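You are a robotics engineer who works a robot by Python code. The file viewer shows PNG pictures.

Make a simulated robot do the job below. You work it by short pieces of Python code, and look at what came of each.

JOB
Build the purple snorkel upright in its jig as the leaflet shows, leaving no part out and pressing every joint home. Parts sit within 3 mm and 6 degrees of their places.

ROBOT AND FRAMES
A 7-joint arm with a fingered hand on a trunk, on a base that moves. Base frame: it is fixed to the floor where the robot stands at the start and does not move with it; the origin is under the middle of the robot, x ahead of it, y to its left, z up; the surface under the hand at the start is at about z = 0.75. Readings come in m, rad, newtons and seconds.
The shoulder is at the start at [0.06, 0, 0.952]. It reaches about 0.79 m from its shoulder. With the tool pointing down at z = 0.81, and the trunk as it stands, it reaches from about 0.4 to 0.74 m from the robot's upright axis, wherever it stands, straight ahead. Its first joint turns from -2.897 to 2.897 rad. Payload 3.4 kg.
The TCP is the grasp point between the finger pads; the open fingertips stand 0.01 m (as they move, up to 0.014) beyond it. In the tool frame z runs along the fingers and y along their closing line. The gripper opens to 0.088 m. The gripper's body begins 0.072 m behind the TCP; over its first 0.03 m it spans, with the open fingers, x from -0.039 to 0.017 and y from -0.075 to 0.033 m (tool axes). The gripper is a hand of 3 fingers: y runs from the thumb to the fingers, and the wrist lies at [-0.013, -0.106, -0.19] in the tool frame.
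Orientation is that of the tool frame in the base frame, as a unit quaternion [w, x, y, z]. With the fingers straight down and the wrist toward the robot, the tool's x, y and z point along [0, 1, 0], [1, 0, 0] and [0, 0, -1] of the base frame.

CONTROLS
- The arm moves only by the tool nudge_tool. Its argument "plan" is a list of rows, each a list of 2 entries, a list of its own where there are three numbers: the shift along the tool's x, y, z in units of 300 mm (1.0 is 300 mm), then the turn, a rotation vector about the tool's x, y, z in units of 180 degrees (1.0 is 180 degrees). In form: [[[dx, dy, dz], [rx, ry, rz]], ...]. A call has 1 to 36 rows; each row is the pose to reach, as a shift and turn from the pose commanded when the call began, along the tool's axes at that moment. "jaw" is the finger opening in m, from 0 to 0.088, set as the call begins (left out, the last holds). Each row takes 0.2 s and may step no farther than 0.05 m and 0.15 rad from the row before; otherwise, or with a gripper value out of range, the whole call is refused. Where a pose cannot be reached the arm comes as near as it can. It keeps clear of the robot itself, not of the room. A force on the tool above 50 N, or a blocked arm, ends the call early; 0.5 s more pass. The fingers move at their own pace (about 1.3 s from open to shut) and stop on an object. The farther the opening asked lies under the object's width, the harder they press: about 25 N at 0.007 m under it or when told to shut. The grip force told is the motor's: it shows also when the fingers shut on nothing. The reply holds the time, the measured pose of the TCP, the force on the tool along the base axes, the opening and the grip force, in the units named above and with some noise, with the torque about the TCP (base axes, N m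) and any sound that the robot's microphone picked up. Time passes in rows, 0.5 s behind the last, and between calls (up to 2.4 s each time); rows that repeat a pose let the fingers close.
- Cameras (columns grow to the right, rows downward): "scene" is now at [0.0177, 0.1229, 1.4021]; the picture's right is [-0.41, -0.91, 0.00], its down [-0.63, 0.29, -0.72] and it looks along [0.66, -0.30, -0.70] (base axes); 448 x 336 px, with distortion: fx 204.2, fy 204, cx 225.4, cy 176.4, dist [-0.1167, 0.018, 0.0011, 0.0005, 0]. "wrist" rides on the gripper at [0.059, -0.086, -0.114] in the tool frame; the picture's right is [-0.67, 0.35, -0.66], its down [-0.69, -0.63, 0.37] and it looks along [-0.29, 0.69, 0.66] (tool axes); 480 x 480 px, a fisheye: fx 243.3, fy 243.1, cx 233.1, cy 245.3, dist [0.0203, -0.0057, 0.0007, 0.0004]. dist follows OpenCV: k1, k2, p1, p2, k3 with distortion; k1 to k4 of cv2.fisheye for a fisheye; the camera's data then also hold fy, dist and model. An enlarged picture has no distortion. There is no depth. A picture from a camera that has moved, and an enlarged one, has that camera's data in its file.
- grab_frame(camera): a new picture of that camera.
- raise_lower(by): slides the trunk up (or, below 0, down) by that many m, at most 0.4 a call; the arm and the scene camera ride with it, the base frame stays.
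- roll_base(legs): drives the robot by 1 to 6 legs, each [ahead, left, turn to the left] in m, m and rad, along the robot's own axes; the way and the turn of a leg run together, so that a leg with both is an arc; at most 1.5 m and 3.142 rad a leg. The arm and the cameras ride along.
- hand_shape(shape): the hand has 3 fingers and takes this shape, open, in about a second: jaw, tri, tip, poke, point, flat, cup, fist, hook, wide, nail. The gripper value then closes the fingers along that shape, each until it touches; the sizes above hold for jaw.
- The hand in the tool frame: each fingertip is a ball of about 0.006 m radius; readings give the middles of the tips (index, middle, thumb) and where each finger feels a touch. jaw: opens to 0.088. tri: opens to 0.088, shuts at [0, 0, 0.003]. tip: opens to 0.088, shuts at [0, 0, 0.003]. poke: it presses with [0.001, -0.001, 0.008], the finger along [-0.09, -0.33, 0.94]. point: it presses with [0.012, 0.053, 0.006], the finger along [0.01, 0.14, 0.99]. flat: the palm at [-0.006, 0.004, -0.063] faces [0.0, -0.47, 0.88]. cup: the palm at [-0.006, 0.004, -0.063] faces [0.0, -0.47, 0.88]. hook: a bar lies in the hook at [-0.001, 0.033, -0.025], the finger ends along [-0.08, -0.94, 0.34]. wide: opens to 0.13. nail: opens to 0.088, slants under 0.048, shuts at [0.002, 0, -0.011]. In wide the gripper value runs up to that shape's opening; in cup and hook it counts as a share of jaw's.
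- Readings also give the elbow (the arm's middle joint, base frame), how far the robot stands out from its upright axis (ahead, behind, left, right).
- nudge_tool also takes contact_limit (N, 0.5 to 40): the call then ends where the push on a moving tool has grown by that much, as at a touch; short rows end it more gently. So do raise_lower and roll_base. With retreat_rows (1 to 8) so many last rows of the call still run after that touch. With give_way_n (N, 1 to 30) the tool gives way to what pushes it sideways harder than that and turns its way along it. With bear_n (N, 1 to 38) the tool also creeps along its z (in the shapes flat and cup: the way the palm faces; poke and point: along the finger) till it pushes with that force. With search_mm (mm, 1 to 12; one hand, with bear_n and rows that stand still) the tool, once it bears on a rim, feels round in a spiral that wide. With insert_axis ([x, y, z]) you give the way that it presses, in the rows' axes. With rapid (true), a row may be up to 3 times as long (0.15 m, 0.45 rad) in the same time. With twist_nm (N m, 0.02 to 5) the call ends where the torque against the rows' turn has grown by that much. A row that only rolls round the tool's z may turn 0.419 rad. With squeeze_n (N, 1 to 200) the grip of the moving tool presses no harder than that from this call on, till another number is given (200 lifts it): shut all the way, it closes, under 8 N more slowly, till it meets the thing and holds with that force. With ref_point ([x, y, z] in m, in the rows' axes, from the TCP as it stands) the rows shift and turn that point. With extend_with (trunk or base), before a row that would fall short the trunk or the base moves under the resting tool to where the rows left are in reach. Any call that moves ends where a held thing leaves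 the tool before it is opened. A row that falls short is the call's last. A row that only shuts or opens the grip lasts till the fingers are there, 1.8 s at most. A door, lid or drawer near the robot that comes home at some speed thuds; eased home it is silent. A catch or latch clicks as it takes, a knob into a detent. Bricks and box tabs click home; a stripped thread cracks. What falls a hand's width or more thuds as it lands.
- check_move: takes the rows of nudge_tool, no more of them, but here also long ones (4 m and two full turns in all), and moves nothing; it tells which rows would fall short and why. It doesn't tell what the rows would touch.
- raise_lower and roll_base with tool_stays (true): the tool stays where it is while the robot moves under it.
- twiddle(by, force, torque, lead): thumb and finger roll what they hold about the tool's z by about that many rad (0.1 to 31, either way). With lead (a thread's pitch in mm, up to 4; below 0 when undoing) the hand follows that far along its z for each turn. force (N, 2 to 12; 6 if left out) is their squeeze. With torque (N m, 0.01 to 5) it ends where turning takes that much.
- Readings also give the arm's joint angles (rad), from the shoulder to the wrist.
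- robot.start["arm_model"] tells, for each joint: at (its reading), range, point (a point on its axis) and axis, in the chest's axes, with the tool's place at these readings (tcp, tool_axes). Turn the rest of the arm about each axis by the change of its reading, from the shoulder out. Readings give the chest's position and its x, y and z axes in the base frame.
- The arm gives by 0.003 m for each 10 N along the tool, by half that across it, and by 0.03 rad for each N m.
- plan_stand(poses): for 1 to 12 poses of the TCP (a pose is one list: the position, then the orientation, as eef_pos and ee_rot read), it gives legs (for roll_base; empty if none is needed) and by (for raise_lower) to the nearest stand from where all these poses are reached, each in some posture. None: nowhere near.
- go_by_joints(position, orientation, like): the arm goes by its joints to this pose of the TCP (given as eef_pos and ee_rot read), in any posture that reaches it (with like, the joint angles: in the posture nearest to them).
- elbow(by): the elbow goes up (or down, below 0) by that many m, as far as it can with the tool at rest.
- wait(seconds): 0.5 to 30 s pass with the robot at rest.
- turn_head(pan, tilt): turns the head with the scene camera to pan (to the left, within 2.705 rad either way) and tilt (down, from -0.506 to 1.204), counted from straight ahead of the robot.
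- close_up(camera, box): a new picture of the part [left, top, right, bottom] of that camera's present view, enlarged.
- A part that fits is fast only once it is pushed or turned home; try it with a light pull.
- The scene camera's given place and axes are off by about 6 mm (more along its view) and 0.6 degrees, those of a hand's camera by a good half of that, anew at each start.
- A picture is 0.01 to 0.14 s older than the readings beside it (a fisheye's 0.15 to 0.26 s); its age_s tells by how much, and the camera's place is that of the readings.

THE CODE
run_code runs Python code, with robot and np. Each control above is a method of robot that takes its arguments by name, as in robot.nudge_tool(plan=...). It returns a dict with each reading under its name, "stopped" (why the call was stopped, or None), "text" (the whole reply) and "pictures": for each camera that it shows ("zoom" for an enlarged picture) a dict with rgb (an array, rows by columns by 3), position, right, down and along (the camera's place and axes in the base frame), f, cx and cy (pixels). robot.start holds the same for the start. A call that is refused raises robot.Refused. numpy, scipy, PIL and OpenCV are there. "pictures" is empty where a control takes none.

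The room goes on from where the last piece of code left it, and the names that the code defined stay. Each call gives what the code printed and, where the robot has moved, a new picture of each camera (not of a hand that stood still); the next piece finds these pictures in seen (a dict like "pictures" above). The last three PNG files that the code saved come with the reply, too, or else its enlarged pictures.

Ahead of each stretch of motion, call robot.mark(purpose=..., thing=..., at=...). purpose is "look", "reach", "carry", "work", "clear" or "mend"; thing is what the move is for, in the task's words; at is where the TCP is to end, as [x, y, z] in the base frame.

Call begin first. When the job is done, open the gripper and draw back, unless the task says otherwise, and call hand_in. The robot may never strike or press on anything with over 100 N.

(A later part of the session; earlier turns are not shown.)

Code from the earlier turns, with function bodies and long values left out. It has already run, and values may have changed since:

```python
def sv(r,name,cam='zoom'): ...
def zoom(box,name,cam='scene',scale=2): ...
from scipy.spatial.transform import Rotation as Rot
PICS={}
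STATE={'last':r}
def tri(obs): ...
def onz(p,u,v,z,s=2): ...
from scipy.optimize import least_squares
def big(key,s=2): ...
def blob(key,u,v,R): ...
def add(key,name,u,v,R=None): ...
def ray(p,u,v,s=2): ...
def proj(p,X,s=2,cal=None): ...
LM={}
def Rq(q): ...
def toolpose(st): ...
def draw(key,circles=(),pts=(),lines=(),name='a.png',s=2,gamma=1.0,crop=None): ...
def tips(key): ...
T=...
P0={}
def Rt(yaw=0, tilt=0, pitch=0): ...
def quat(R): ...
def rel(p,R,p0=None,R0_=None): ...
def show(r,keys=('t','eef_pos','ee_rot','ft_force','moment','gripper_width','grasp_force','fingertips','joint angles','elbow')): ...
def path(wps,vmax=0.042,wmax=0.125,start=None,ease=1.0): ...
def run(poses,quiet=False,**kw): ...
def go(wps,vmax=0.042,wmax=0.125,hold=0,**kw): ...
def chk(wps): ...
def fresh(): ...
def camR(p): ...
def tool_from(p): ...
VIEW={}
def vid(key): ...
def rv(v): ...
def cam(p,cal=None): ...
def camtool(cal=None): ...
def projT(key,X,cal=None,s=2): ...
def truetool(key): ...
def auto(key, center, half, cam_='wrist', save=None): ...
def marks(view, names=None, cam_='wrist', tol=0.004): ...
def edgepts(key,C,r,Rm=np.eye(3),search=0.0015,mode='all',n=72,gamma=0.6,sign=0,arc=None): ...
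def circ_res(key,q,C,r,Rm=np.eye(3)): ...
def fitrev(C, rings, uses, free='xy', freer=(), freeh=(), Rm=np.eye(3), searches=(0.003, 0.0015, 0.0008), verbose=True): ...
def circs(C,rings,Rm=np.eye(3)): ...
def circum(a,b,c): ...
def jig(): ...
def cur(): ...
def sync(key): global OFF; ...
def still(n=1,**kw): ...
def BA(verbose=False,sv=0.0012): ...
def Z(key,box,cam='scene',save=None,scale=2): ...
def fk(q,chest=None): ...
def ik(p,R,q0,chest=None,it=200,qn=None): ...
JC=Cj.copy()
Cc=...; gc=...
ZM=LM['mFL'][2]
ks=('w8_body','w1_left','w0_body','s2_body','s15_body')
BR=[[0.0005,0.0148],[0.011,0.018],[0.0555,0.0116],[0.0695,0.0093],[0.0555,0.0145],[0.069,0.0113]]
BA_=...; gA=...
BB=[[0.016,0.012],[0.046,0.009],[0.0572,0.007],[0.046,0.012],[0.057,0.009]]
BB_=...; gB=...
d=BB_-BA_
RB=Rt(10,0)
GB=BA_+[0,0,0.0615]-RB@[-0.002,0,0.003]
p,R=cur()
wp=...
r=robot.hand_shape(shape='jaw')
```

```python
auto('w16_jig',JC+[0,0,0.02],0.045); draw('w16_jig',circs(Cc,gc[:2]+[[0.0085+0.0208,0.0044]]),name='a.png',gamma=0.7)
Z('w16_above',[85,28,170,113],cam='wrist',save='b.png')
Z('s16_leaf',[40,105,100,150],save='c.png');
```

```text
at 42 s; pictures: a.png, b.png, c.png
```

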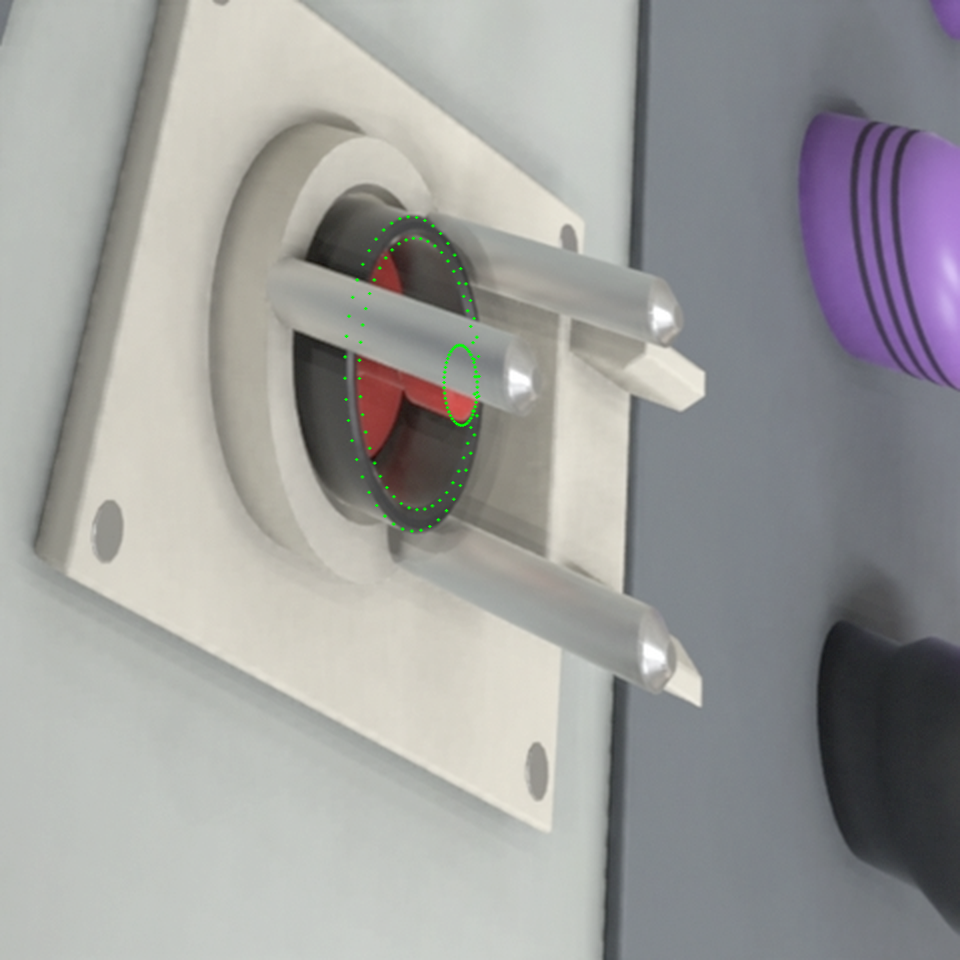

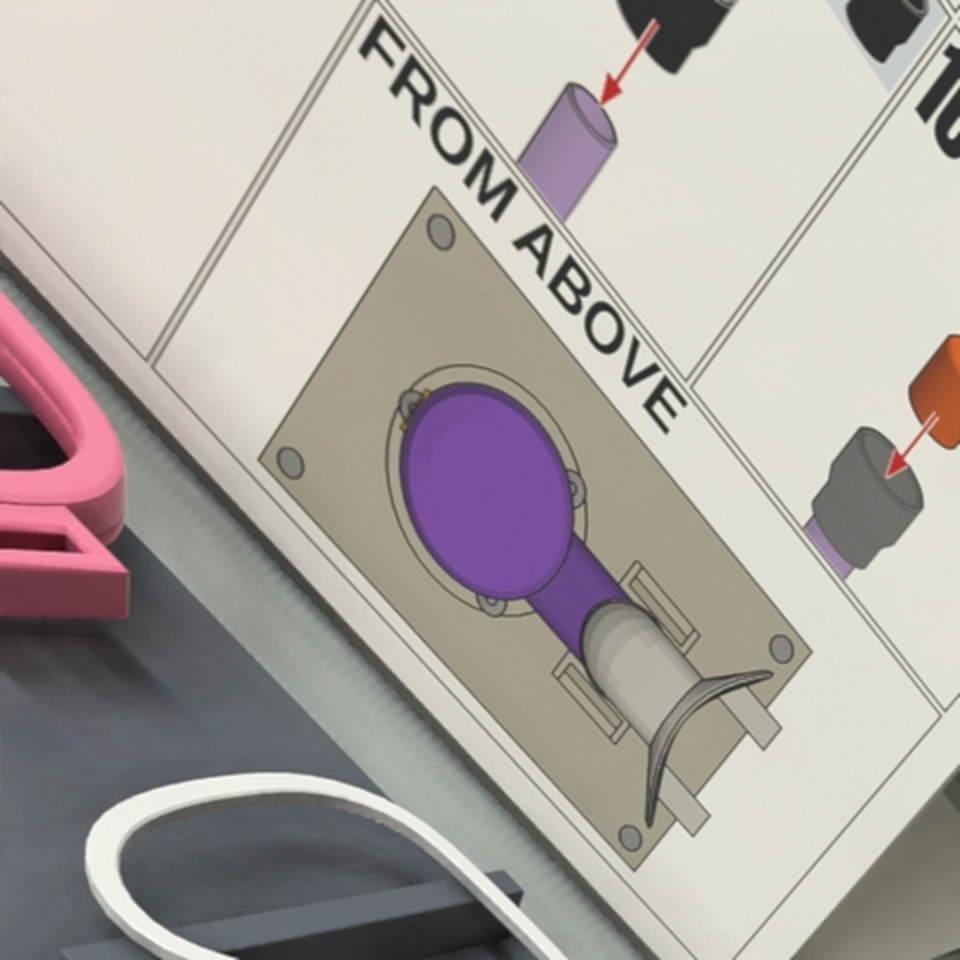

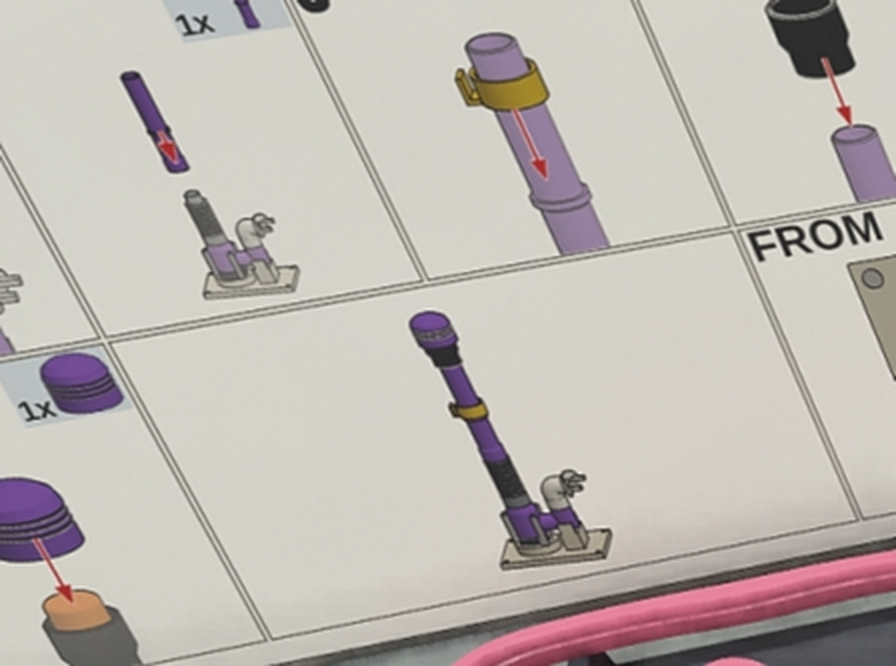

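```python
GB=BA_+[0,0,0.0618]-RB@[-0.0015,0,0.003]
r=go([(GB+[0,0,0.022],RB),(GB,RB)],vmax=0.02,jaw=0.04,hold=1)
def locate(view,names=None):
    marks(view,names); BA()
    k=[k for k in PICS if vid(k)==view][-1]; sync(k)
locate('w17',['mFL','mNL','mNR','uN','uF','sFL','sNL'])
auto('w17_body',[0.501,0.15,0.795],0.055); p,R=cur(); print('spigot in tool',R.T@(BA_+[0,0,0.0618]-p))
draw('w17_body',circs(BA_,gA)+circs(BB_,gB),name='a.png')
```

```text
t: 43.1
eef_pos: [0.4976, 0.1658, 0.8186]
ee_rot: [-0.002, 0.645, 0.764, 0.0]
ft_force: [-0.6, -1.0, -0.5]
moment: [0.0, -0.01, 0.02]
gripper_width: 0.0404
grasp_force: 0.1
fingertips: [[0.0052, 0.0259, 0.0039], [-0.0091, 0.0266, 0.0036], [-0.0008, -0.0271, 0.0027]]
joint angles: [0.126, 0.103, 0.536, 1.817, -0.316, 0.627, 0.424]
elbow: [0.1179, 0.0085, 1.0782]
joints allow a turn about the tool's z of: [1.92, -2.269]
rows 5 err mm [-0.3232  1.3034 -0.8124] deg [ 0.1473  0.1756 -0.3448]
[('mFL', [0.4, 0.1], 0.92), ('mNL', [-0.0, -0.0], 0.99), ('uN', [0.3, 0.1], 0.9), ('uF', [0.4, 0.2], 0.91), ('sFL', [0.4, -0.7], 0.92), ('sNL', [0.2, -0.9], 0.92)]
cost 34.9 rms 0.37 cam in tool [ 0.0542 -0.083  -0.1126] jig [ 0.4884 -0.0718  0.758 ] -80.0898012146242 mat 0.7541
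OFF mm [-0.1047 -0.0474 -0.3656] rot diff deg [-0.0661  0.0639 -0.0416]
spigot in tool [-0.0025  0.0006  0.0024]
at 43 s; pictures: scene, wrist, a.png
```

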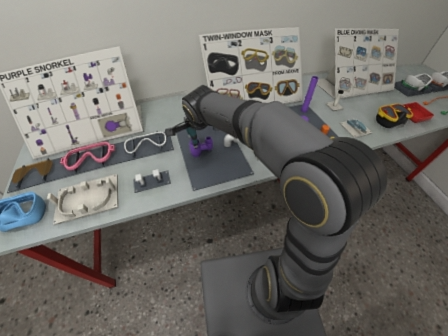

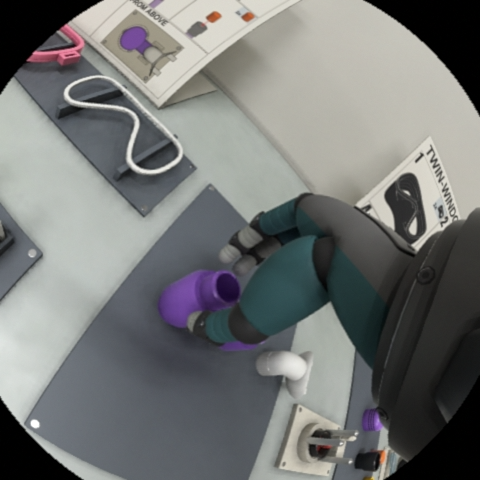

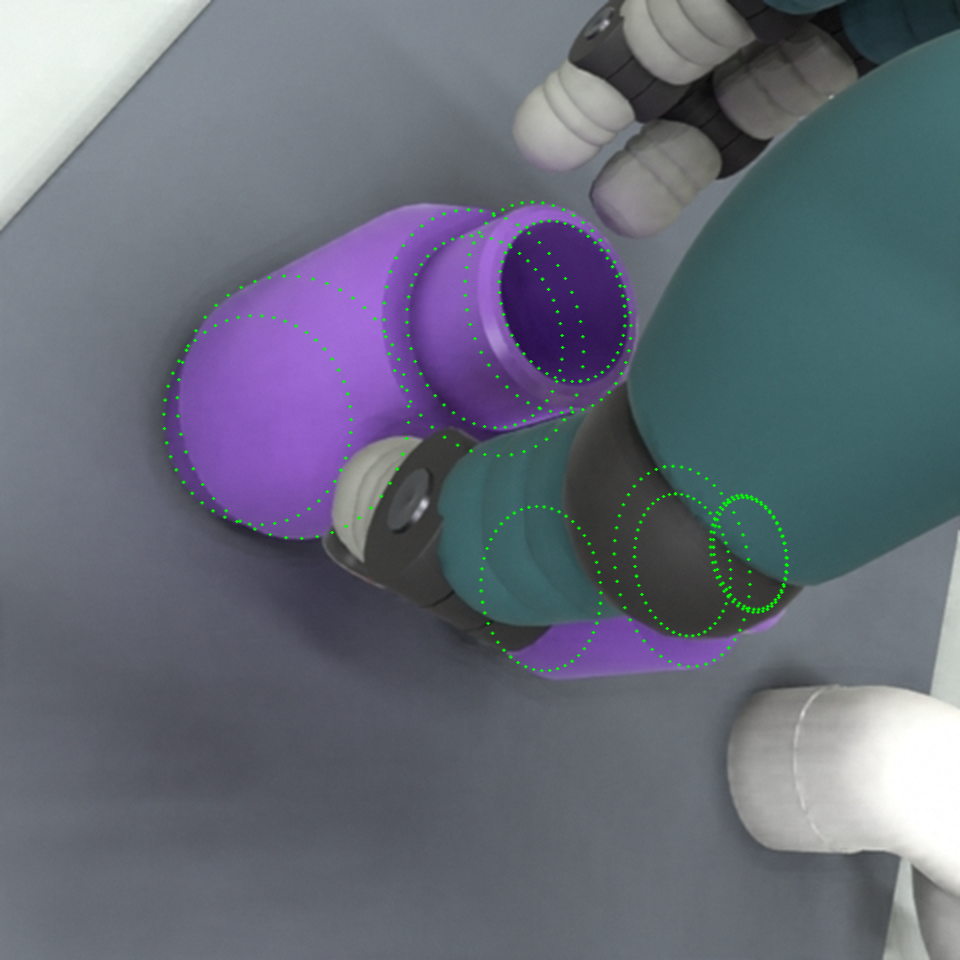

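```python
r=still(1,jaw=0.0,squeeze_n=18)
auto('w18_body',[0.501,0.15,0.795],0.055); VIEW['w18']=VIEW['w17']
draw('w18_body',circs(BA_,gA)+circs(BB_,gB),name='a.png')
auto('s18_body',[0.501,0.145,0.79],0.055,cam_='scene'); VIEW['s18']=VIEW['s16']; draw('s18_body',circs(BA_,gA)+circs(BB_,gB),name='b.png')
```

```text
t: 45.1
eef_pos: [0.4968, 0.1662, 0.82]
ee_rot: [0.0, 0.645, 0.764, 0.002]
ft_force: [1.8, 2.3, 3.3]
mean force: [1.1, 0.64, 0.89]
moment: [0.08, -0.18, -0.03]
gripper_width: 0.0126
grasp_force: 18.4
fingertips: [[0.0098, 0.0065, 0.0028], [-0.01, 0.0148, 0.0042], [-0.0006, -0.0146, 0.0028]]
touch: [[0.0074, 0.0082, 0.0077], [-0.0063, 0.014, 0.0103], [-0.0016, -0.0119, 0.0015]]
joint angles: [0.126, 0.099, 0.536, 1.819, -0.314, 0.62, 0.424]
elbow: [0.1156, 0.0087, 1.0782]
joints allow a turn about the tool's z of: [1.92, -2.269]
rows 1 err mm [-0.8  0.4  1.4] deg [ 0.0273 -0.323  -0.0005]
at 45 s; pictures: scene, wrist, a.png, b.png
```

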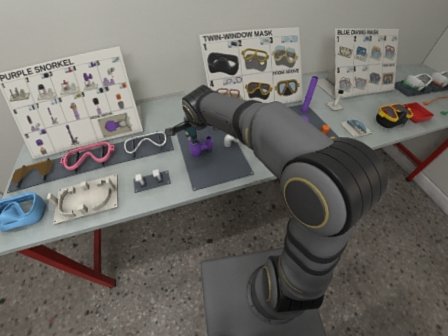

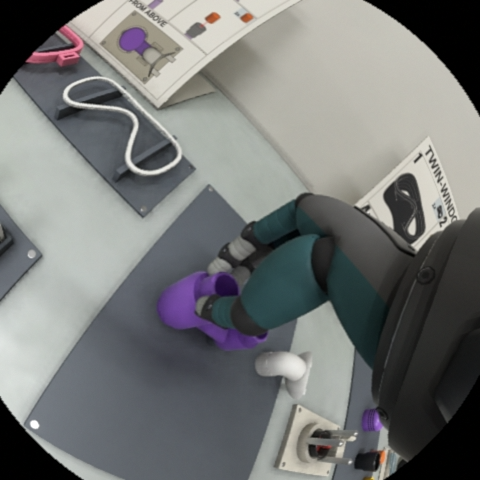

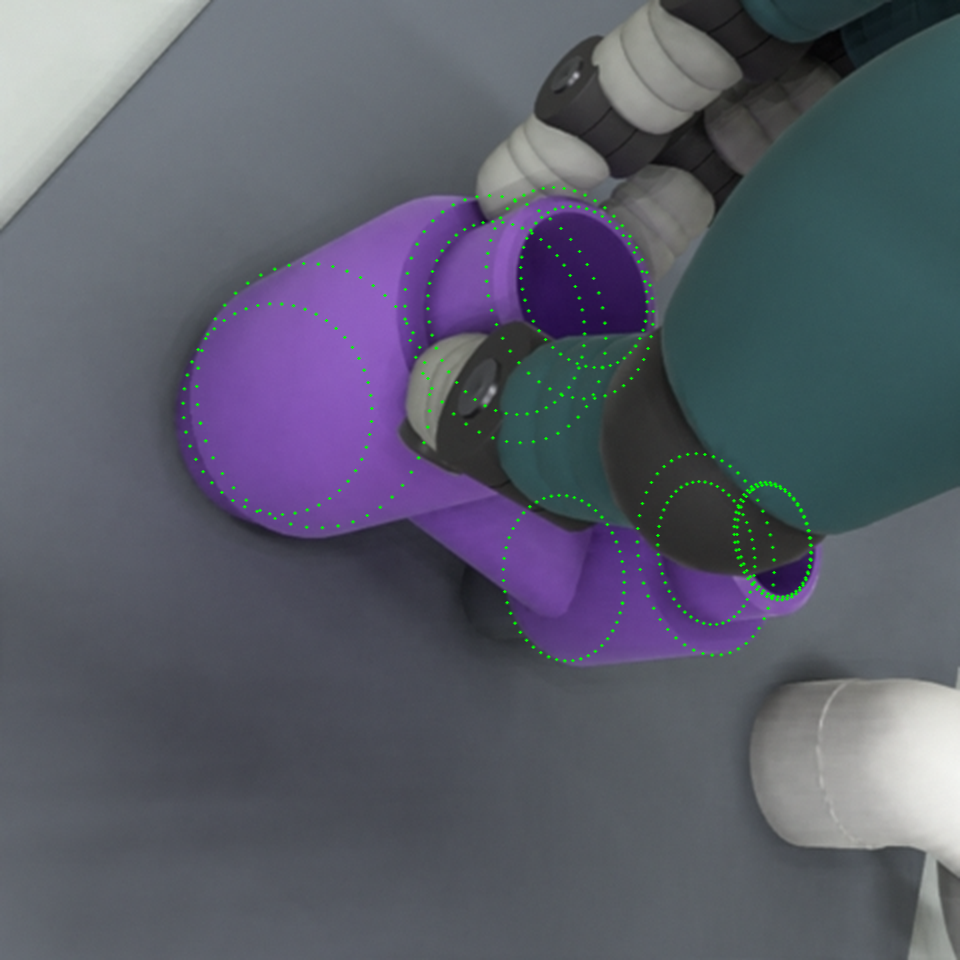

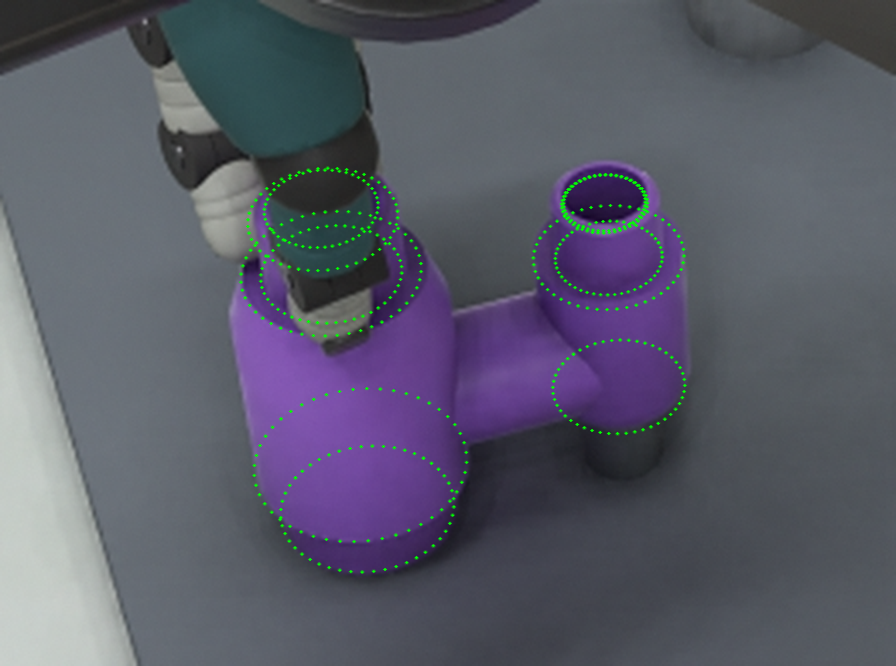

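```python
p,R=cur(); RJ0=Rt(10,0)
tg=np.array([JC[0],JC[1],0.821])+(p-BA_)
robot.mark(purpose='carry',thing='purple body',at=list(map(float,tg-[0,0,0.052])))
wp=[(p+[0,0,0.03],R),(p+[-0.002,-0.015,0.068],R),((p+tg)/2*[1,1,0]+[0,0,0.905],RJ0),(tg+[0,0.02,0.014],RJ0),(tg+[0,-0.002,0],RJ0)]
r=go(wp,hold=1,vmax=0.036)
locate('w19',['sFL','sNL','sNR','mFR','mFL','rNL','mNR','tFL','tNL'])
marks('s19',['sFL','sNL','sNR','mFR','mNL','mNR','uN','mFL'],cam_='scene'); BA()
auto('w19_held',[JC[0],JC[1]-0.012,0.835],0.07,save='a.png'); auto('s19_held',[JC[0],JC[1]-0.015,0.83],0.075,cam_='scene',save='b.png');
```

```text
t: 48.0
eef_pos: [0.489, -0.0686, 0.8835]
ee_rot: [-0.002, 0.642, 0.767, 0.001]
ft_force: [-0.3, -0.1, -0.7]
moment: [0.0, -0.03, 0.01]
gripper_width: 0.0121
grasp_force: 12.7
fingertips: [[0.0047, 0.0061, 0.0027], [-0.0099, 0.0133, 0.0027], [0.0006, -0.0146, 0.0016]]
touch: [[0.002, 0.0053, 0.0033], [-0.0085, 0.0091, 0.0032], [-0.0006, -0.0113, 0.0029]]
joint angles: [0.436, -0.016, 0.136, 1.73, 0.374, 0.874, -0.634]
elbow: [0.0885, -0.0105, 1.0809]
joints allow a turn about the tool's z of: [2.269, -1.571]
rows 11 err mm [ 1.8149  2.2119 -3.471 ] deg [0.235  0.1019 0.1395]
[('sFL', [0.4, 0.3], 0.94), ('sNL', [0.2, 0.2], 0.93), ('sNR', [0.2, 0.0], 0.95), ('mFR', [0.8, 0.6], 0.92), ('mFL', [0.8, 1.2], 0.88), ('mNR', [-0.0, 0.4], 0.99), ('tFL', [0.4, -0.4], 0.93), ('tNL', [0.3, -0.6], 0.92)]
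cost 35.6 rms 0.36 cam in tool [ 0.0541 -0.083  -0.1126] jig [ 0.4884 -0.0718  0.7581] -80.08590175048705 mat 0.7541
OFF mm [-0.0599 -0.2444 -0.6173] rot diff deg [-0.0422  0.0663 -0.0081]
[('sFL', [0.1, 0.0], 0.95), ('sNL', [0.2, 0.0], 0.97), ('sNR', [0.0, 0.2], 0.92), ('mFR', [0.1, -0.1], 0.86), ('mNL', [0.2, 0.0], 0.95), ('mNR', [0.2, 0.0], 0.91), ('uN', [0.2, 0.1], 0.87), ('mFL', [0.2, 0.0], 0.92)]
cost 35.8 rms 0.35 cam in tool [ 0.0541 -0.083  -0.1126] jig [ 0.4884 -0.0718  0.7581] -80.08564077564029 mat 0.7541
at 48 s; pictures: scene, wrist, a.png, b.png
```

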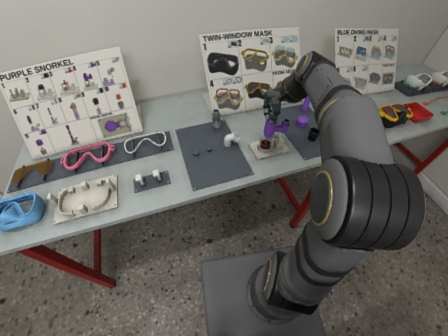

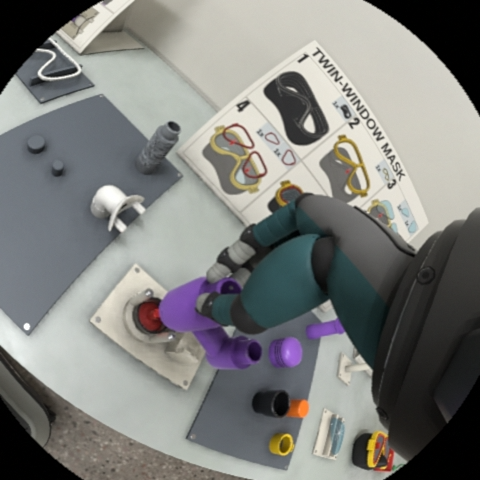

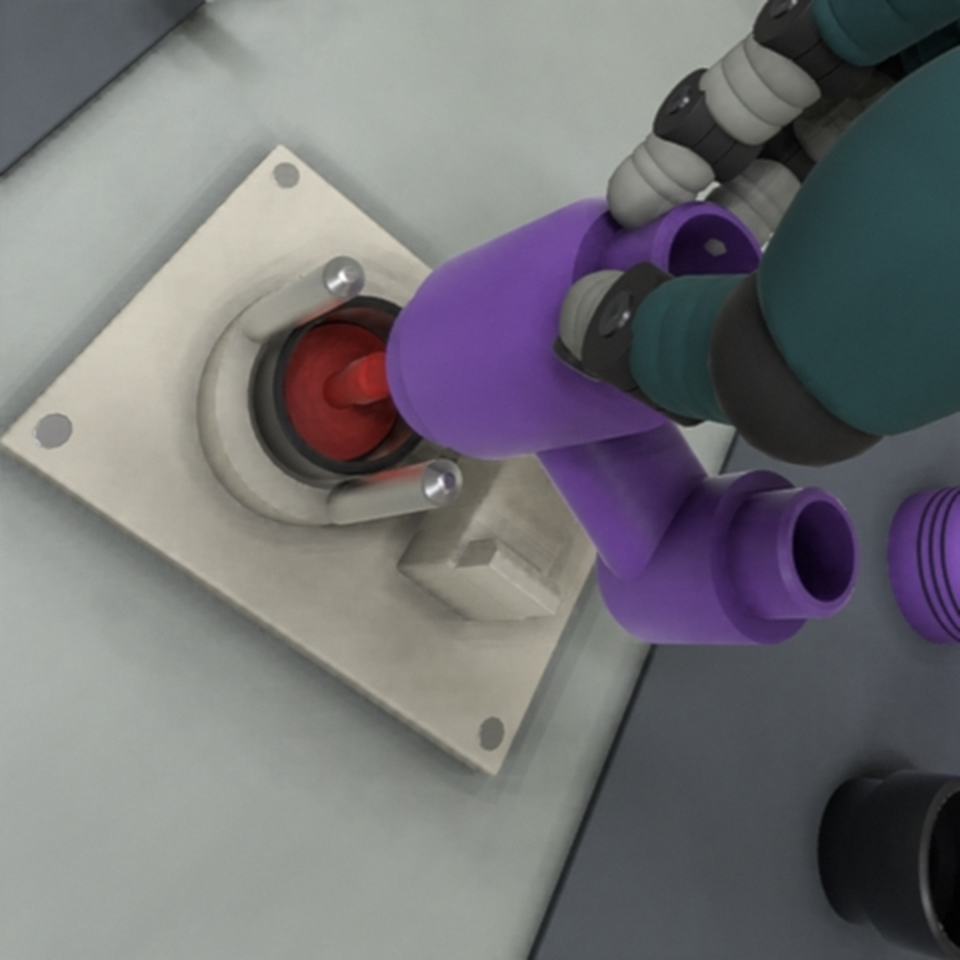

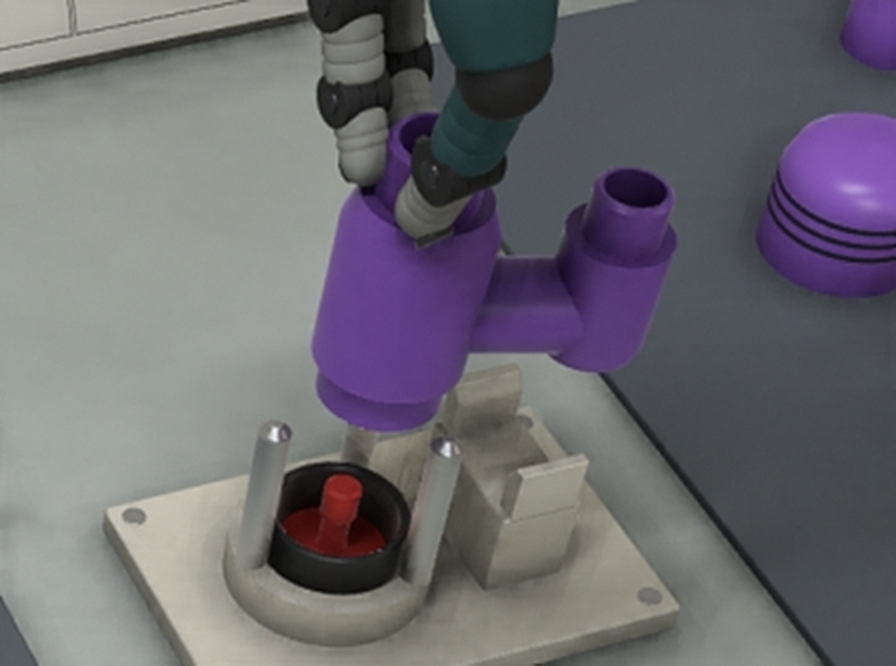

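```python
def pose_from_pts(obs,X0,R0_,prior=None):
    # obs: (key, body point, u, v)
    def res(x):
        R=rv(x[3:])@R0_; t=X0+x[:3]
        r=[(proj(k,t+R@np.array(b))[0]-[u,v])*np.linalg.norm(t-PICS[k]['position'])/PICS[k]['f']/2/0.0005 for k,b,u,v in obs]
        return np.concatenate(r+([prior(t,R)] if prior else []))
    s=least_squares(res,np.zeros(6),x_scale=[1e-3]*3+[1e-2]*3); print('res',s.fun.round(1))
    return X0+s.x[:3],rv(s.x[3:])@R0_
def fit6(X,Rm,rings,uses,searches=(0.002,0.001,0.0006),prior=None,dof=(0,1,2,3,4,5)):
    X=np.array(X,float); dof=list(dof)
    for se in searches:
        E=[(u[0],u[1],edgepts(u[0],X+Rm@np.array(rings[u[1]][0]),rings[u[1]][1],Rm,se,u[2],**(u[3] if len(u)>3 else {}))) for u in uses]
        def un(x):
            y=np.zeros(6); y[dof]=x; return X+y[:3],rv(y[3:]*30)@Rm
        def res(x):
            t,R=un(x); return np.concatenate([circ_res(k,q,t+R@np.array(rings[i][0]),rings[i][1],R) for k,i,q in E if len(q)]+[x*0.01]+([prior(t,R)*0.001] if prior else []))
        s=least_squares(res,np.zeros(len(dof)),x_scale=1e-3,loss='soft_l1',f_scale=se/6)
        X,Rm=un(s.x)
    print('X',X,'axis',Rm[:,2].round(3),'yaw',np.degrees(np.arctan2(Rm[1,0],Rm[0,0])).round(2),'med',[(len(q),round(float(np.median(np.abs(circ_res(k,q,X+Rm@np.array(rings[i][0]),rings[i][1],Rm))))*1e3,2)) for k,i,q in E if len(q)])
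    return X,Rm
def circs6(X,Rm,rings): return [(X+Rm@np.array(c),r,Rm) for c,r in rings]
def Rz(a): return Rot.from_euler('z',a,degrees=True).as_matrix()
BODY=[([0,0,0.0005],0.0149),([0,0,0.0114],0.018),([0,0,0.0555],0.0145),([0,0,0.0693],0.009),([0.046,0,0.0153],0.0113),([0.046,0,0.0451],0.0089),([0.046,0,0.0572],0.0068),([0.046,0,0.0453],0.0125)]
p,R=cur()
X,Rb=pose_from_pts([('w19_held',[0,0,0.0693],715,257),('w19_held',[0.046,0,0.0572],822,552),('s19_held',[0.046,0,0.0572],636,188),('s19_held',[0,0,0.0693],430,136),('s19_held',[0,0,0.0005],378,392),('s19_held',[0.046,0,0.0153],597,340),('w19_held',[0,0,0.0005],462,375)],p-[0,0,0.064],Rz(-90))
uses=[('w19_held',0,'near'),('w19_held',1,'near'),('w19_held',4,'near'),('w19_held',5,'near'),('w19_held',6,'all'),('w19_held',7,'near'),('w19_held',3,'all',dict(arc=(60,170)))]+[('s19_held',i,'near') for i in(0,1,4,5,7)]+[('s19_held',6,'all')]
X,Rb=fit6(X,Rb,BODY,uses,searches=(0.002,0.0015,0.001,0.0006))
print('spigot in tool',R.T@(X+Rb@[0,0,0.0615]-p))
draw('w19_held',circs6(X,Rb,BODY),name='a.png'); draw('s19_held',circs6(X,Rb,BODY),name='b.png')
```

```text
res [-0.2  0.4  0.   0.4 -1.2 -1.2  0.2 -0.1  3.2  0.  -1.1  1.2 -0.6 -1.9]
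X [ 0.4881 -0.0745  0.8181] axis [ 0.021 -0.028  0.999] yaw -97.06 med [(29, 0.09), (29, 0.18), (20, 0.2), (30, 0.14), (72, 0.01), (29, 0.06), (22, 0.05), (32, 0.11), (32, 0.11), (27, 0.23), (26, 0.22), (32, 0.06), (72, 0.11)]
spigot in tool [-0.0073 -0.0009  0.0033]
at 48 s; pictures: a.png, b.png
```

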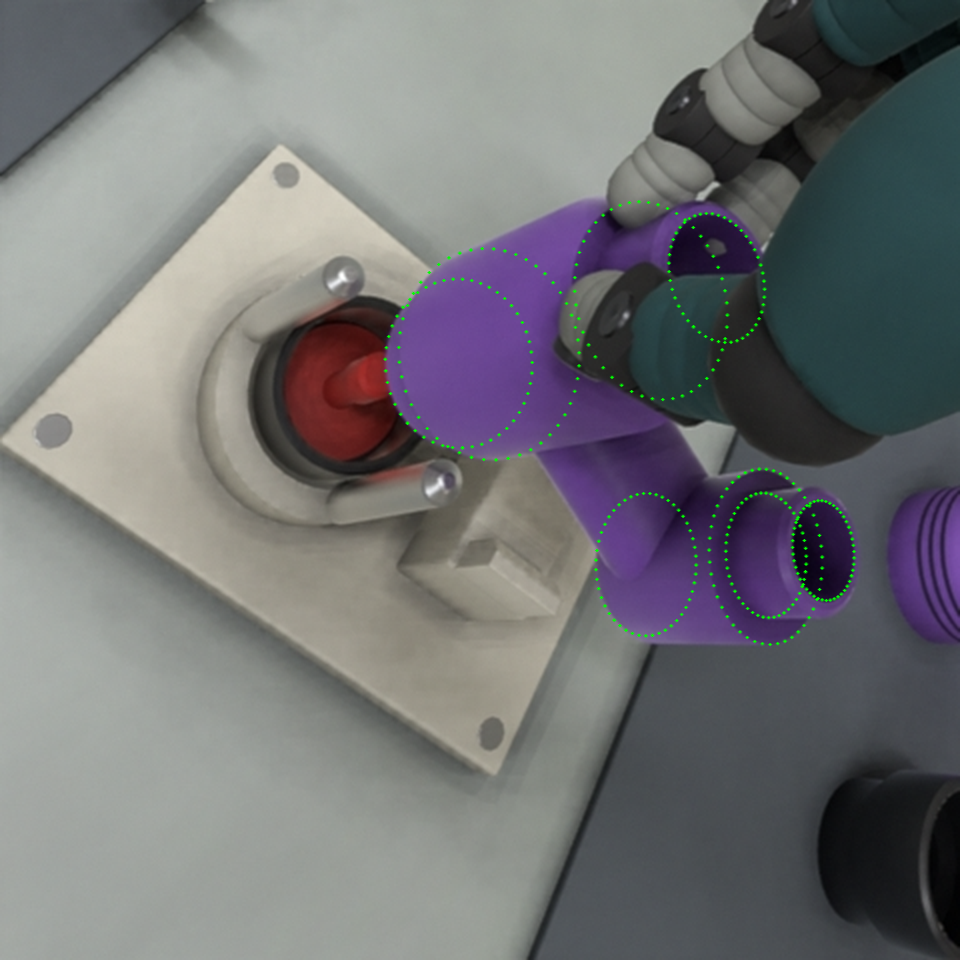

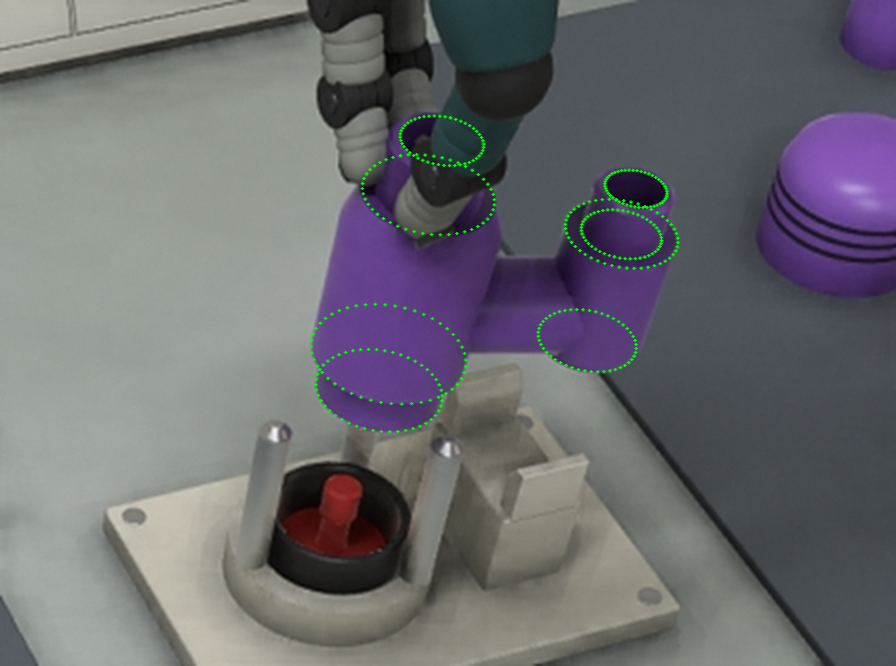

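```python
JC=np.array([0.4886,-0.0716,0.7581]); JA=-80.1
def place_pose(X,Rb,Xt,Rt_):
    p,R=cur(); Rc=Rt_@Rb.T; return np.array(Xt)+Rc@(p-X),Rc@R
pt,Rn=place_pose(X,Rb,[JC[0],JC[1],0.8105],Rz(JA))
p1,_=place_pose(X,Rb,[JC[0],JC[1],0.816],Rz(JA))
Xin=(R.T@(X-p),R.T@Rb)
r=go([(p1,Rn),(pt,Rn)],vmax=0.01,wmax=0.1,hold=1)
def body_fit(v,Xin,center,extra_w=(0,1,4,5,7),scene=True):
    locate('w'+v,['sFL','sNL','sNR','mFR','mFL','mNR'])
    auto(f'w{v}_held',center,0.07); auto(f's{v}_held',center,0.075,cam_='scene'); VIEW['s'+v]=VIEW['s19']
    p,R=cur(); X,Rb=p+R@Xin[0],R@Xin[1]
    uses=[(f'w{v}_held',i,'near') for i in extra_w]+[(f'w{v}_held',6,'all'),(f'w{v}_held',3,'all',dict(arc=(60,170)))]
    if scene: uses+=[(f's{v}_held',i,'near') for i in(1,5,7)]+[(f's{v}_held',6,'all')]
    X,Rb=fit6(X,Rb,BODY,uses,searches=(0.002,0.0015,0.001,0.0006))
    print('spigot in tool',R.T@(X+Rb@[0,0,0.0615]-p),'foot - jig',X-JC)
    draw(f'w{v}_held',circs6(X,Rb,BODY),name='a.png'); draw(f's{v}_held',circs6(X,Rb,BODY),name='b.png')
    return X,Rb
X,Rb=body_fit('20',Xin,[JC[0],JC[1]-0.012,0.83])
```

```text
t: 49.5
eef_pos: [0.4874, -0.0631, 0.877]
ee_rot: [0.015, 0.522, 0.853, -0.002]
ft_force: [0.0, -0.3, 0.2]
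moment: [-0.02, 0.01, 0.0]
gripper_width: 0.0118
grasp_force: 12.4
fingertips: [[0.0047, 0.0061, 0.0027], [-0.0099, 0.0133, 0.0027], [0.0, -0.0139, 0.0019]]
touch: [[0.0025, 0.0048, 0.0044], [-0.0096, 0.0099, 0.0035], [-0.0025, -0.0112, 0.0023]]
joint angles: [0.456, 0.035, 0.112, 1.693, 0.539, 0.986, -1.03]
elbow: [0.102, -0.015, 1.083]
joints allow a turn about the tool's z of: [2.618, -1.396]
rows 6 err mm [1.3569 1.2725 1.2756] deg [-0.0968  0.0928 -0.0109]
[('sFL', [-0.6, 0.9], 0.94), ('sNL', [0.2, 0.5], 0.92), ('sNR', [0.7, 1.5], 0.95), ('mFR', [-2.3, 1.2], 0.94), ('mFL', [-3.5, -0.8], 0.9), ('mNR', [0.3, -0.2], 0.99)]
cost 49.9 rms 0.36 cam in tool [ 0.0543 -0.0832 -0.1127] jig [ 0.4883 -0.0716  0.7581] -80.06054881271884 mat 0.7542
OFF mm [-0.6194 -0.8479  1.649 ] rot diff deg [ 0.0692  0.1662 -0.1366]
X [ 0.4883 -0.0712  0.8157] axis [-0.015  0.037  0.999] yaw -80.67 med [(30, 0.02), (27, 0.38), (20, 0.19), (27, 0.15), (30, 0.17), (72, 0.41), (22, 0.11), (32, 0.41), (31, 0.41), (31, 0.36), (72, 0.27)]
spigot in tool [-0.0046 -0.0017  0.0016] foot - jig [-0.0003  0.0004  0.0576]
at 49 s; pictures: scene, wrist, a.png, b.png
```

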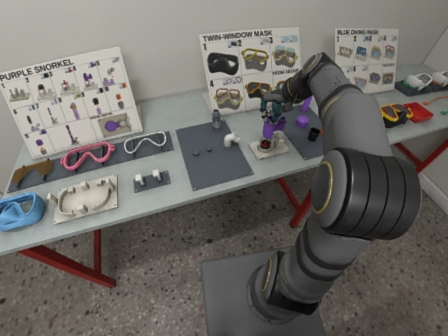

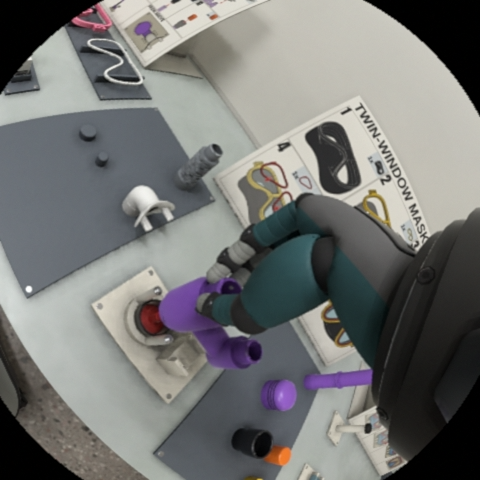

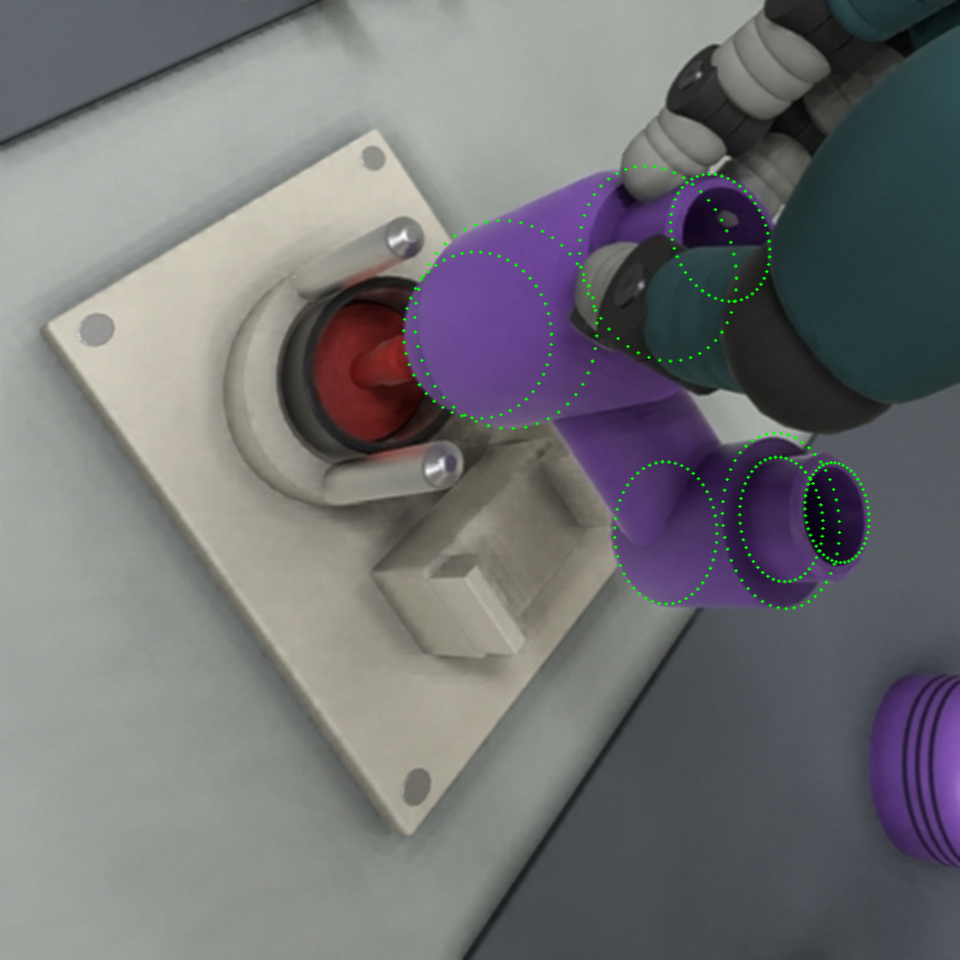

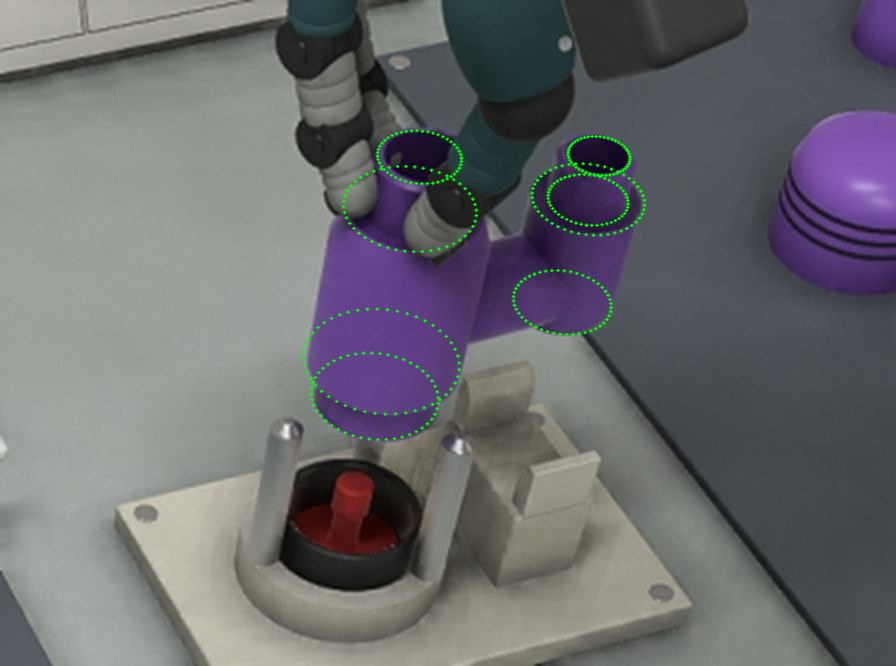

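```python
add('w20_held','pL',406,236); add('w20_held','pN',447,464); add('w19_held','pL',346,275); add('w19_held','pN',447,482)
marks('s20',['sFL','sNL','sNR','mFR','mNL','mNR','uN','mFL','rFL'],cam_='scene')
BA(True); sync('w20_held')
for v in('19','20'):
    p,R=truetool(f'w{v}_held'); X,Rb=p+R@Xin[0],R@Xin[1]
    uses=[(f'w{v}_held',i,'near') for i in (0,1,4,5,7)]+[(f'w{v}_held',6,'all'),(f'w{v}_held',3,'all',dict(arc=(60,170)))]
    X,Rb=fit6(X,Rb,BODY,uses,searches=(0.0015,0.001,0.0006)); print(v,'spigot in tool',R.T@(X+Rb@[0,0,0.0615]-p),'foot in tool',R.T@(X-p),X-JC)
draw('w20_held',circs6(X,Rb,BODY),name='a.png'); draw('s20_held',circs6(X,Rb,BODY),name='b.png')
```

```text
[('sFL', [-0.1, -0.0], 0.95), ('sNL', [-0.0, -0.0], 0.97), ('sNR', [-0.1, -0.0], 0.94), ('mFR', [-0.3, -0.1], 0.82), ('mNL', [-0.2, 0.0], 0.94), ('mNR', [-0.2, 0.0], 0.85), ('uN', [-0.0, 0.0], 0.93), ('mFL', [-0.1, -0.0], 0.91), ('rFL', [-0.2, -0.1], 0.94)]
cost 51.9 rms 0.36 cam in tool [ 0.0542 -0.0832 -0.1127] jig [ 0.4883 -0.0715  0.7581] -80.056908238938 mat 0.7542
scene [ 2.7754  2.9928  3.4475 -3.9378 10.3684  2.3231] wrist [ 3.3407  1.9551  4.1337 -0.9702 -1.9497 -1.603 ] tips [-0.6 -0.2 -0.9  0.5  0.2  2.1  1.4 -0.6  0.5 -1. ]
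  s12 [ 0.1   0.06 -0.1  -0.04 -0.01 -0.12] true-reading 
  s16 [ 0.05  0.16  0.06  0.05 -0.09  0.03] true-reading 
  s19 [ 0.01  0.11 -0.13  0.02  0.06 -0.06] true-reading 
  s2 [-0.19 -0.41  0.21 -0.3   0.35  0.27] true-reading 
  s20 [ 0.09  0.03  0.    0.06 -0.08 -0.15] true-reading 
  s8 [ 0.1   0.21  0.03  0.18 -0.12  0.06] true-reading 
  w0 [-0.49  0.22  0.78  0.62 -0.34 -0.25] true-reading [ 0.3  0.  -0.9]
  w1 [-0.45  0.21  0.19 -0.15 -0.21 -0.33] true-reading [-0.2  0.  -0.5]
  w12 [ 0.73  0.57  0.08 -0.7   0.16  0.  ] true-reading [ 0.  -0.9  0.5]
  w13 [ 0.38 -0.98 -1.55  0.19 -0.09  0.46] true-reading [-0.5  1.3  1.3]
  w14 [-0.3  -0.96 -0.05  0.18 -0.13 -0.56] true-reading [ 0.3  1.  -0.1]
  w16 [-0.64 -0.41  0.55 -0.77 -0.11 -1.12] true-reading [ 0.2  0.5 -0.7]
  w17 [-0.34  0.28  0.18  0.37 -0.34  0.44] true-reading [-0.2  0.  -0.5]
  w19 [-0.49  0.42  0.54  0.09  0.2  -0.43] true-reading [-0.  -0.1 -0.8]
  w2 [ 1.43 -0.66 -1.2   0.34  0.31 -0.4 ] true-reading [0.3 0.4 2. ]
  w20 [ 1.07 -0.13 -1.49 -3.4   1.34  4.99] true-reading [-0.6 -0.9  1.7]
  w5 [ 0.24  1.06 -1.02  1.45 -0.07  0.53] true-reading [-1.1 -0.5  0.6]
  w6 [-0.82  0.52  0.93  0.48 -0.32  0.5 ] true-reading [ 0.1 -0.4 -1.3]
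  w7 [-0.33  0.66  1.17 -0.01 -0.1  -0.72] true-reading [ 0.4 -0.9 -1. ]
  w8 [ 0.4  -0.71  0.33 -0.15 -0.16 -0.16] true-reading [0.8 0.3 0.2]
OFF mm [-0.591  -0.8613  1.6628] rot diff deg [ 0.0739  0.1776 -0.1371]
X [ 0.488  -0.0744  0.8179] axis [ 0.021 -0.028  0.999] yaw -96.98 med [(29, 0.09), (29, 0.18), (20, 0.19), (30, 0.15), (29, 0.08), (72, 0.01), (22, 0.02)]
19 spigot in tool [-0.0074 -0.001   0.0033] foot in tool [-0.0057 -0.0018  0.0648] [-0.0006 -0.0028  0.0598]
X [ 0.4891 -0.0711  0.814 ] axis [ 0.006 -0.001  1.   ] yaw -79.86 med [(29, 0.09), (29, 0.17), (20, 0.1), (27, 0.15), (31, 0.01), (72, 0.01), (22, 0.03)]
20 spigot in tool [-0.0076 -0.0009  0.0034] foot in tool [-0.0058 -0.0019  0.0648] [0.0005 0.0005 0.0559]
at 49 s; pictures: a.png, b.png
```

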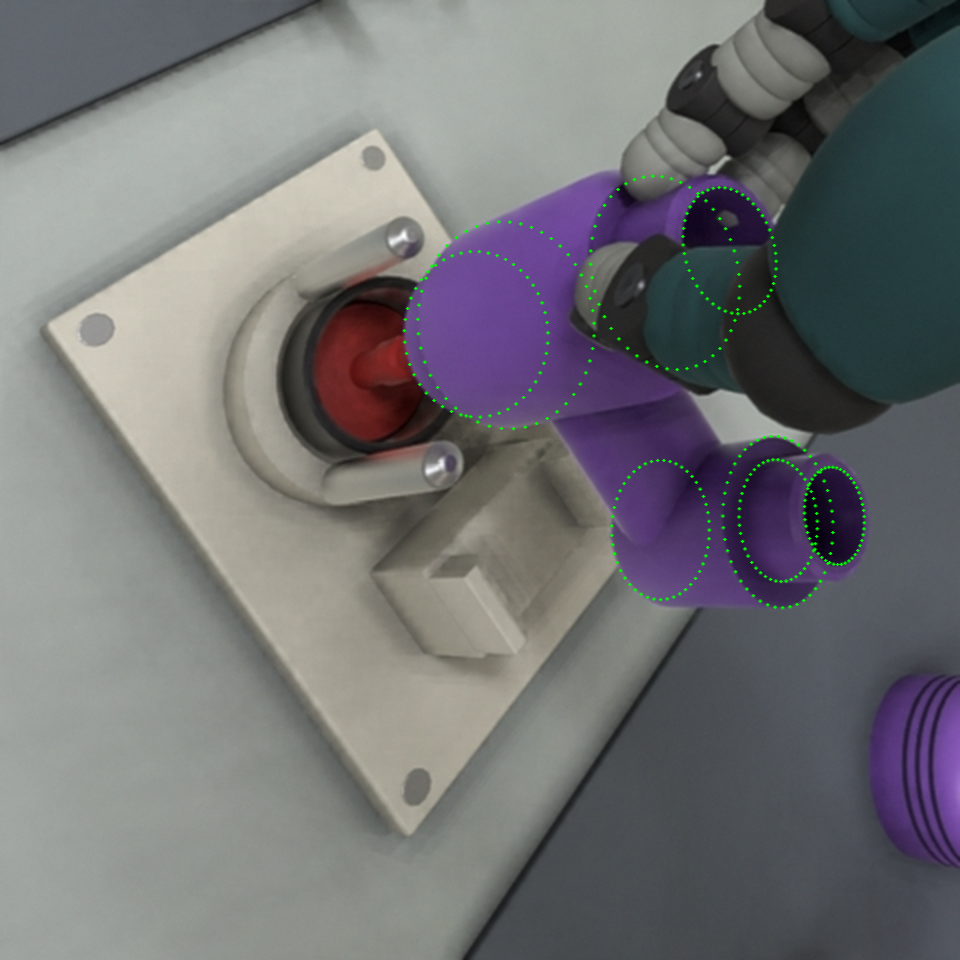

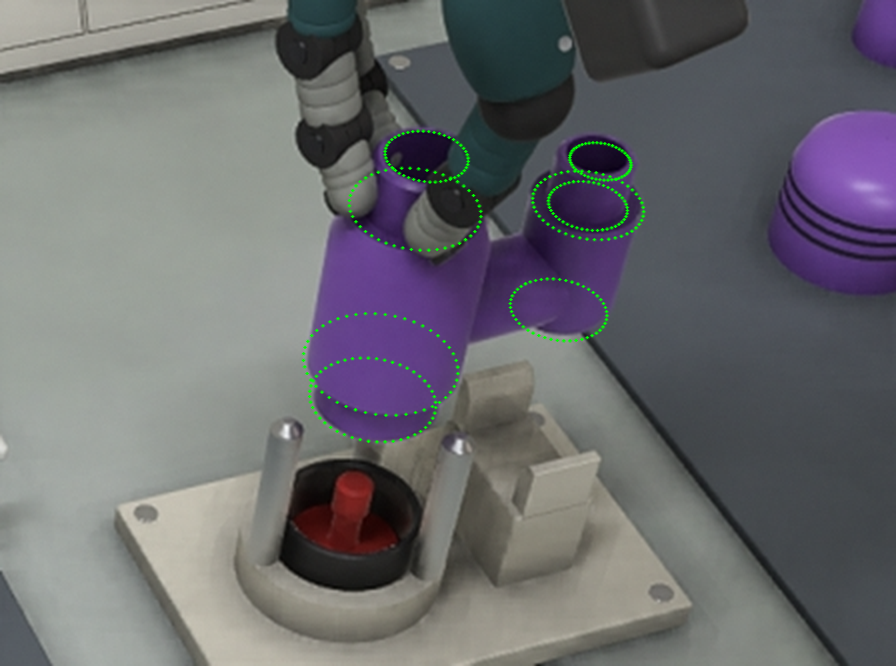

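```python
p,R=cur(); Rn=rv([0.010,0.0,0])@R
piv=X.copy(); p1=piv+rv([0.010,0,0])@(p-piv)+[-0.0002,-0.0005,0]
ps=[(p1+[0,0,z],Rn) for z in (-0.005,-0.012,-0.02,-0.028,-0.034,-0.040,-0.046)]
r=run(ps,contact_limit=6)
X,Rb=body_fit('21',Xin,[JC[0],JC[1]-0.012,0.805],extra_w=(4,5,7),scene=False)
```

```text
t: 51.0
eef_pos: [0.4873, -0.0656, 0.865]
ee_rot: [0.012, 0.521, 0.853, 0.001]
ft_force: [0.6, 1.0, -0.3]
moment: [0.0, 0.01, 0.01]
gripper_width: 0.0115
grasp_force: 16.5
fingertips: [[0.005, 0.0026, 0.0023], [-0.0093, 0.0139, 0.0034], [-0.0008, -0.0122, 0.0009]]
touch: [[0.0015, 0.0007, 0.0014], [-0.0089, 0.0105, 0.0034], [-0.0015, -0.0095, 0.0021]]
joint angles: [0.457, 0.042, 0.108, 1.728, 0.564, 0.956, -1.063]
elbow: [0.0987, -0.0159, 1.0817]
joints allow a turn about the tool's z of: [2.618, -1.396]
stopped in row 4: the force on the tool changed by as much as was asked; the commanded pose now lies on the row's line, as far along as the tool got
rows 7 err mm [ 0.1    -1.353  33.9317] deg [-0.1019  0.1135  0.1028]
[('sFL', [0.9, -0.8], 0.93), ('sNL', [0.7, -0.8], 0.91), ('sNR', [0.6, -1.2], 0.95), ('mFR', [1.6, -0.7], 0.92), ('mFL', [1.4, -0.1], 0.87), ('mNR', [0.5, -0.7], 0.98)]
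cost 53.0 rms 0.36 cam in tool [ 0.0542 -0.0831 -0.1126] jig [ 0.4885 -0.0717  0.758 ] -80.06285013732287 mat 0.7541
OFF mm [-0.3772  0.7411 -0.6615] rot diff deg [-0.0064 -0.0286  0.0062]
X [ 0.4866 -0.0688  0.8031] axis [ 0.012 -0.058  0.998] yaw -74.26 med [(19, 0.17), (31, 0.43), (27, 0.07), (72, 0.05), (22, 0.03)]
spigot in tool [-0.0069 -0.003  -0.0001] foot - jig [-0.002   0.0028  0.045 ]
at 51 s; pictures: scene, wrist, a.png, b.png
```

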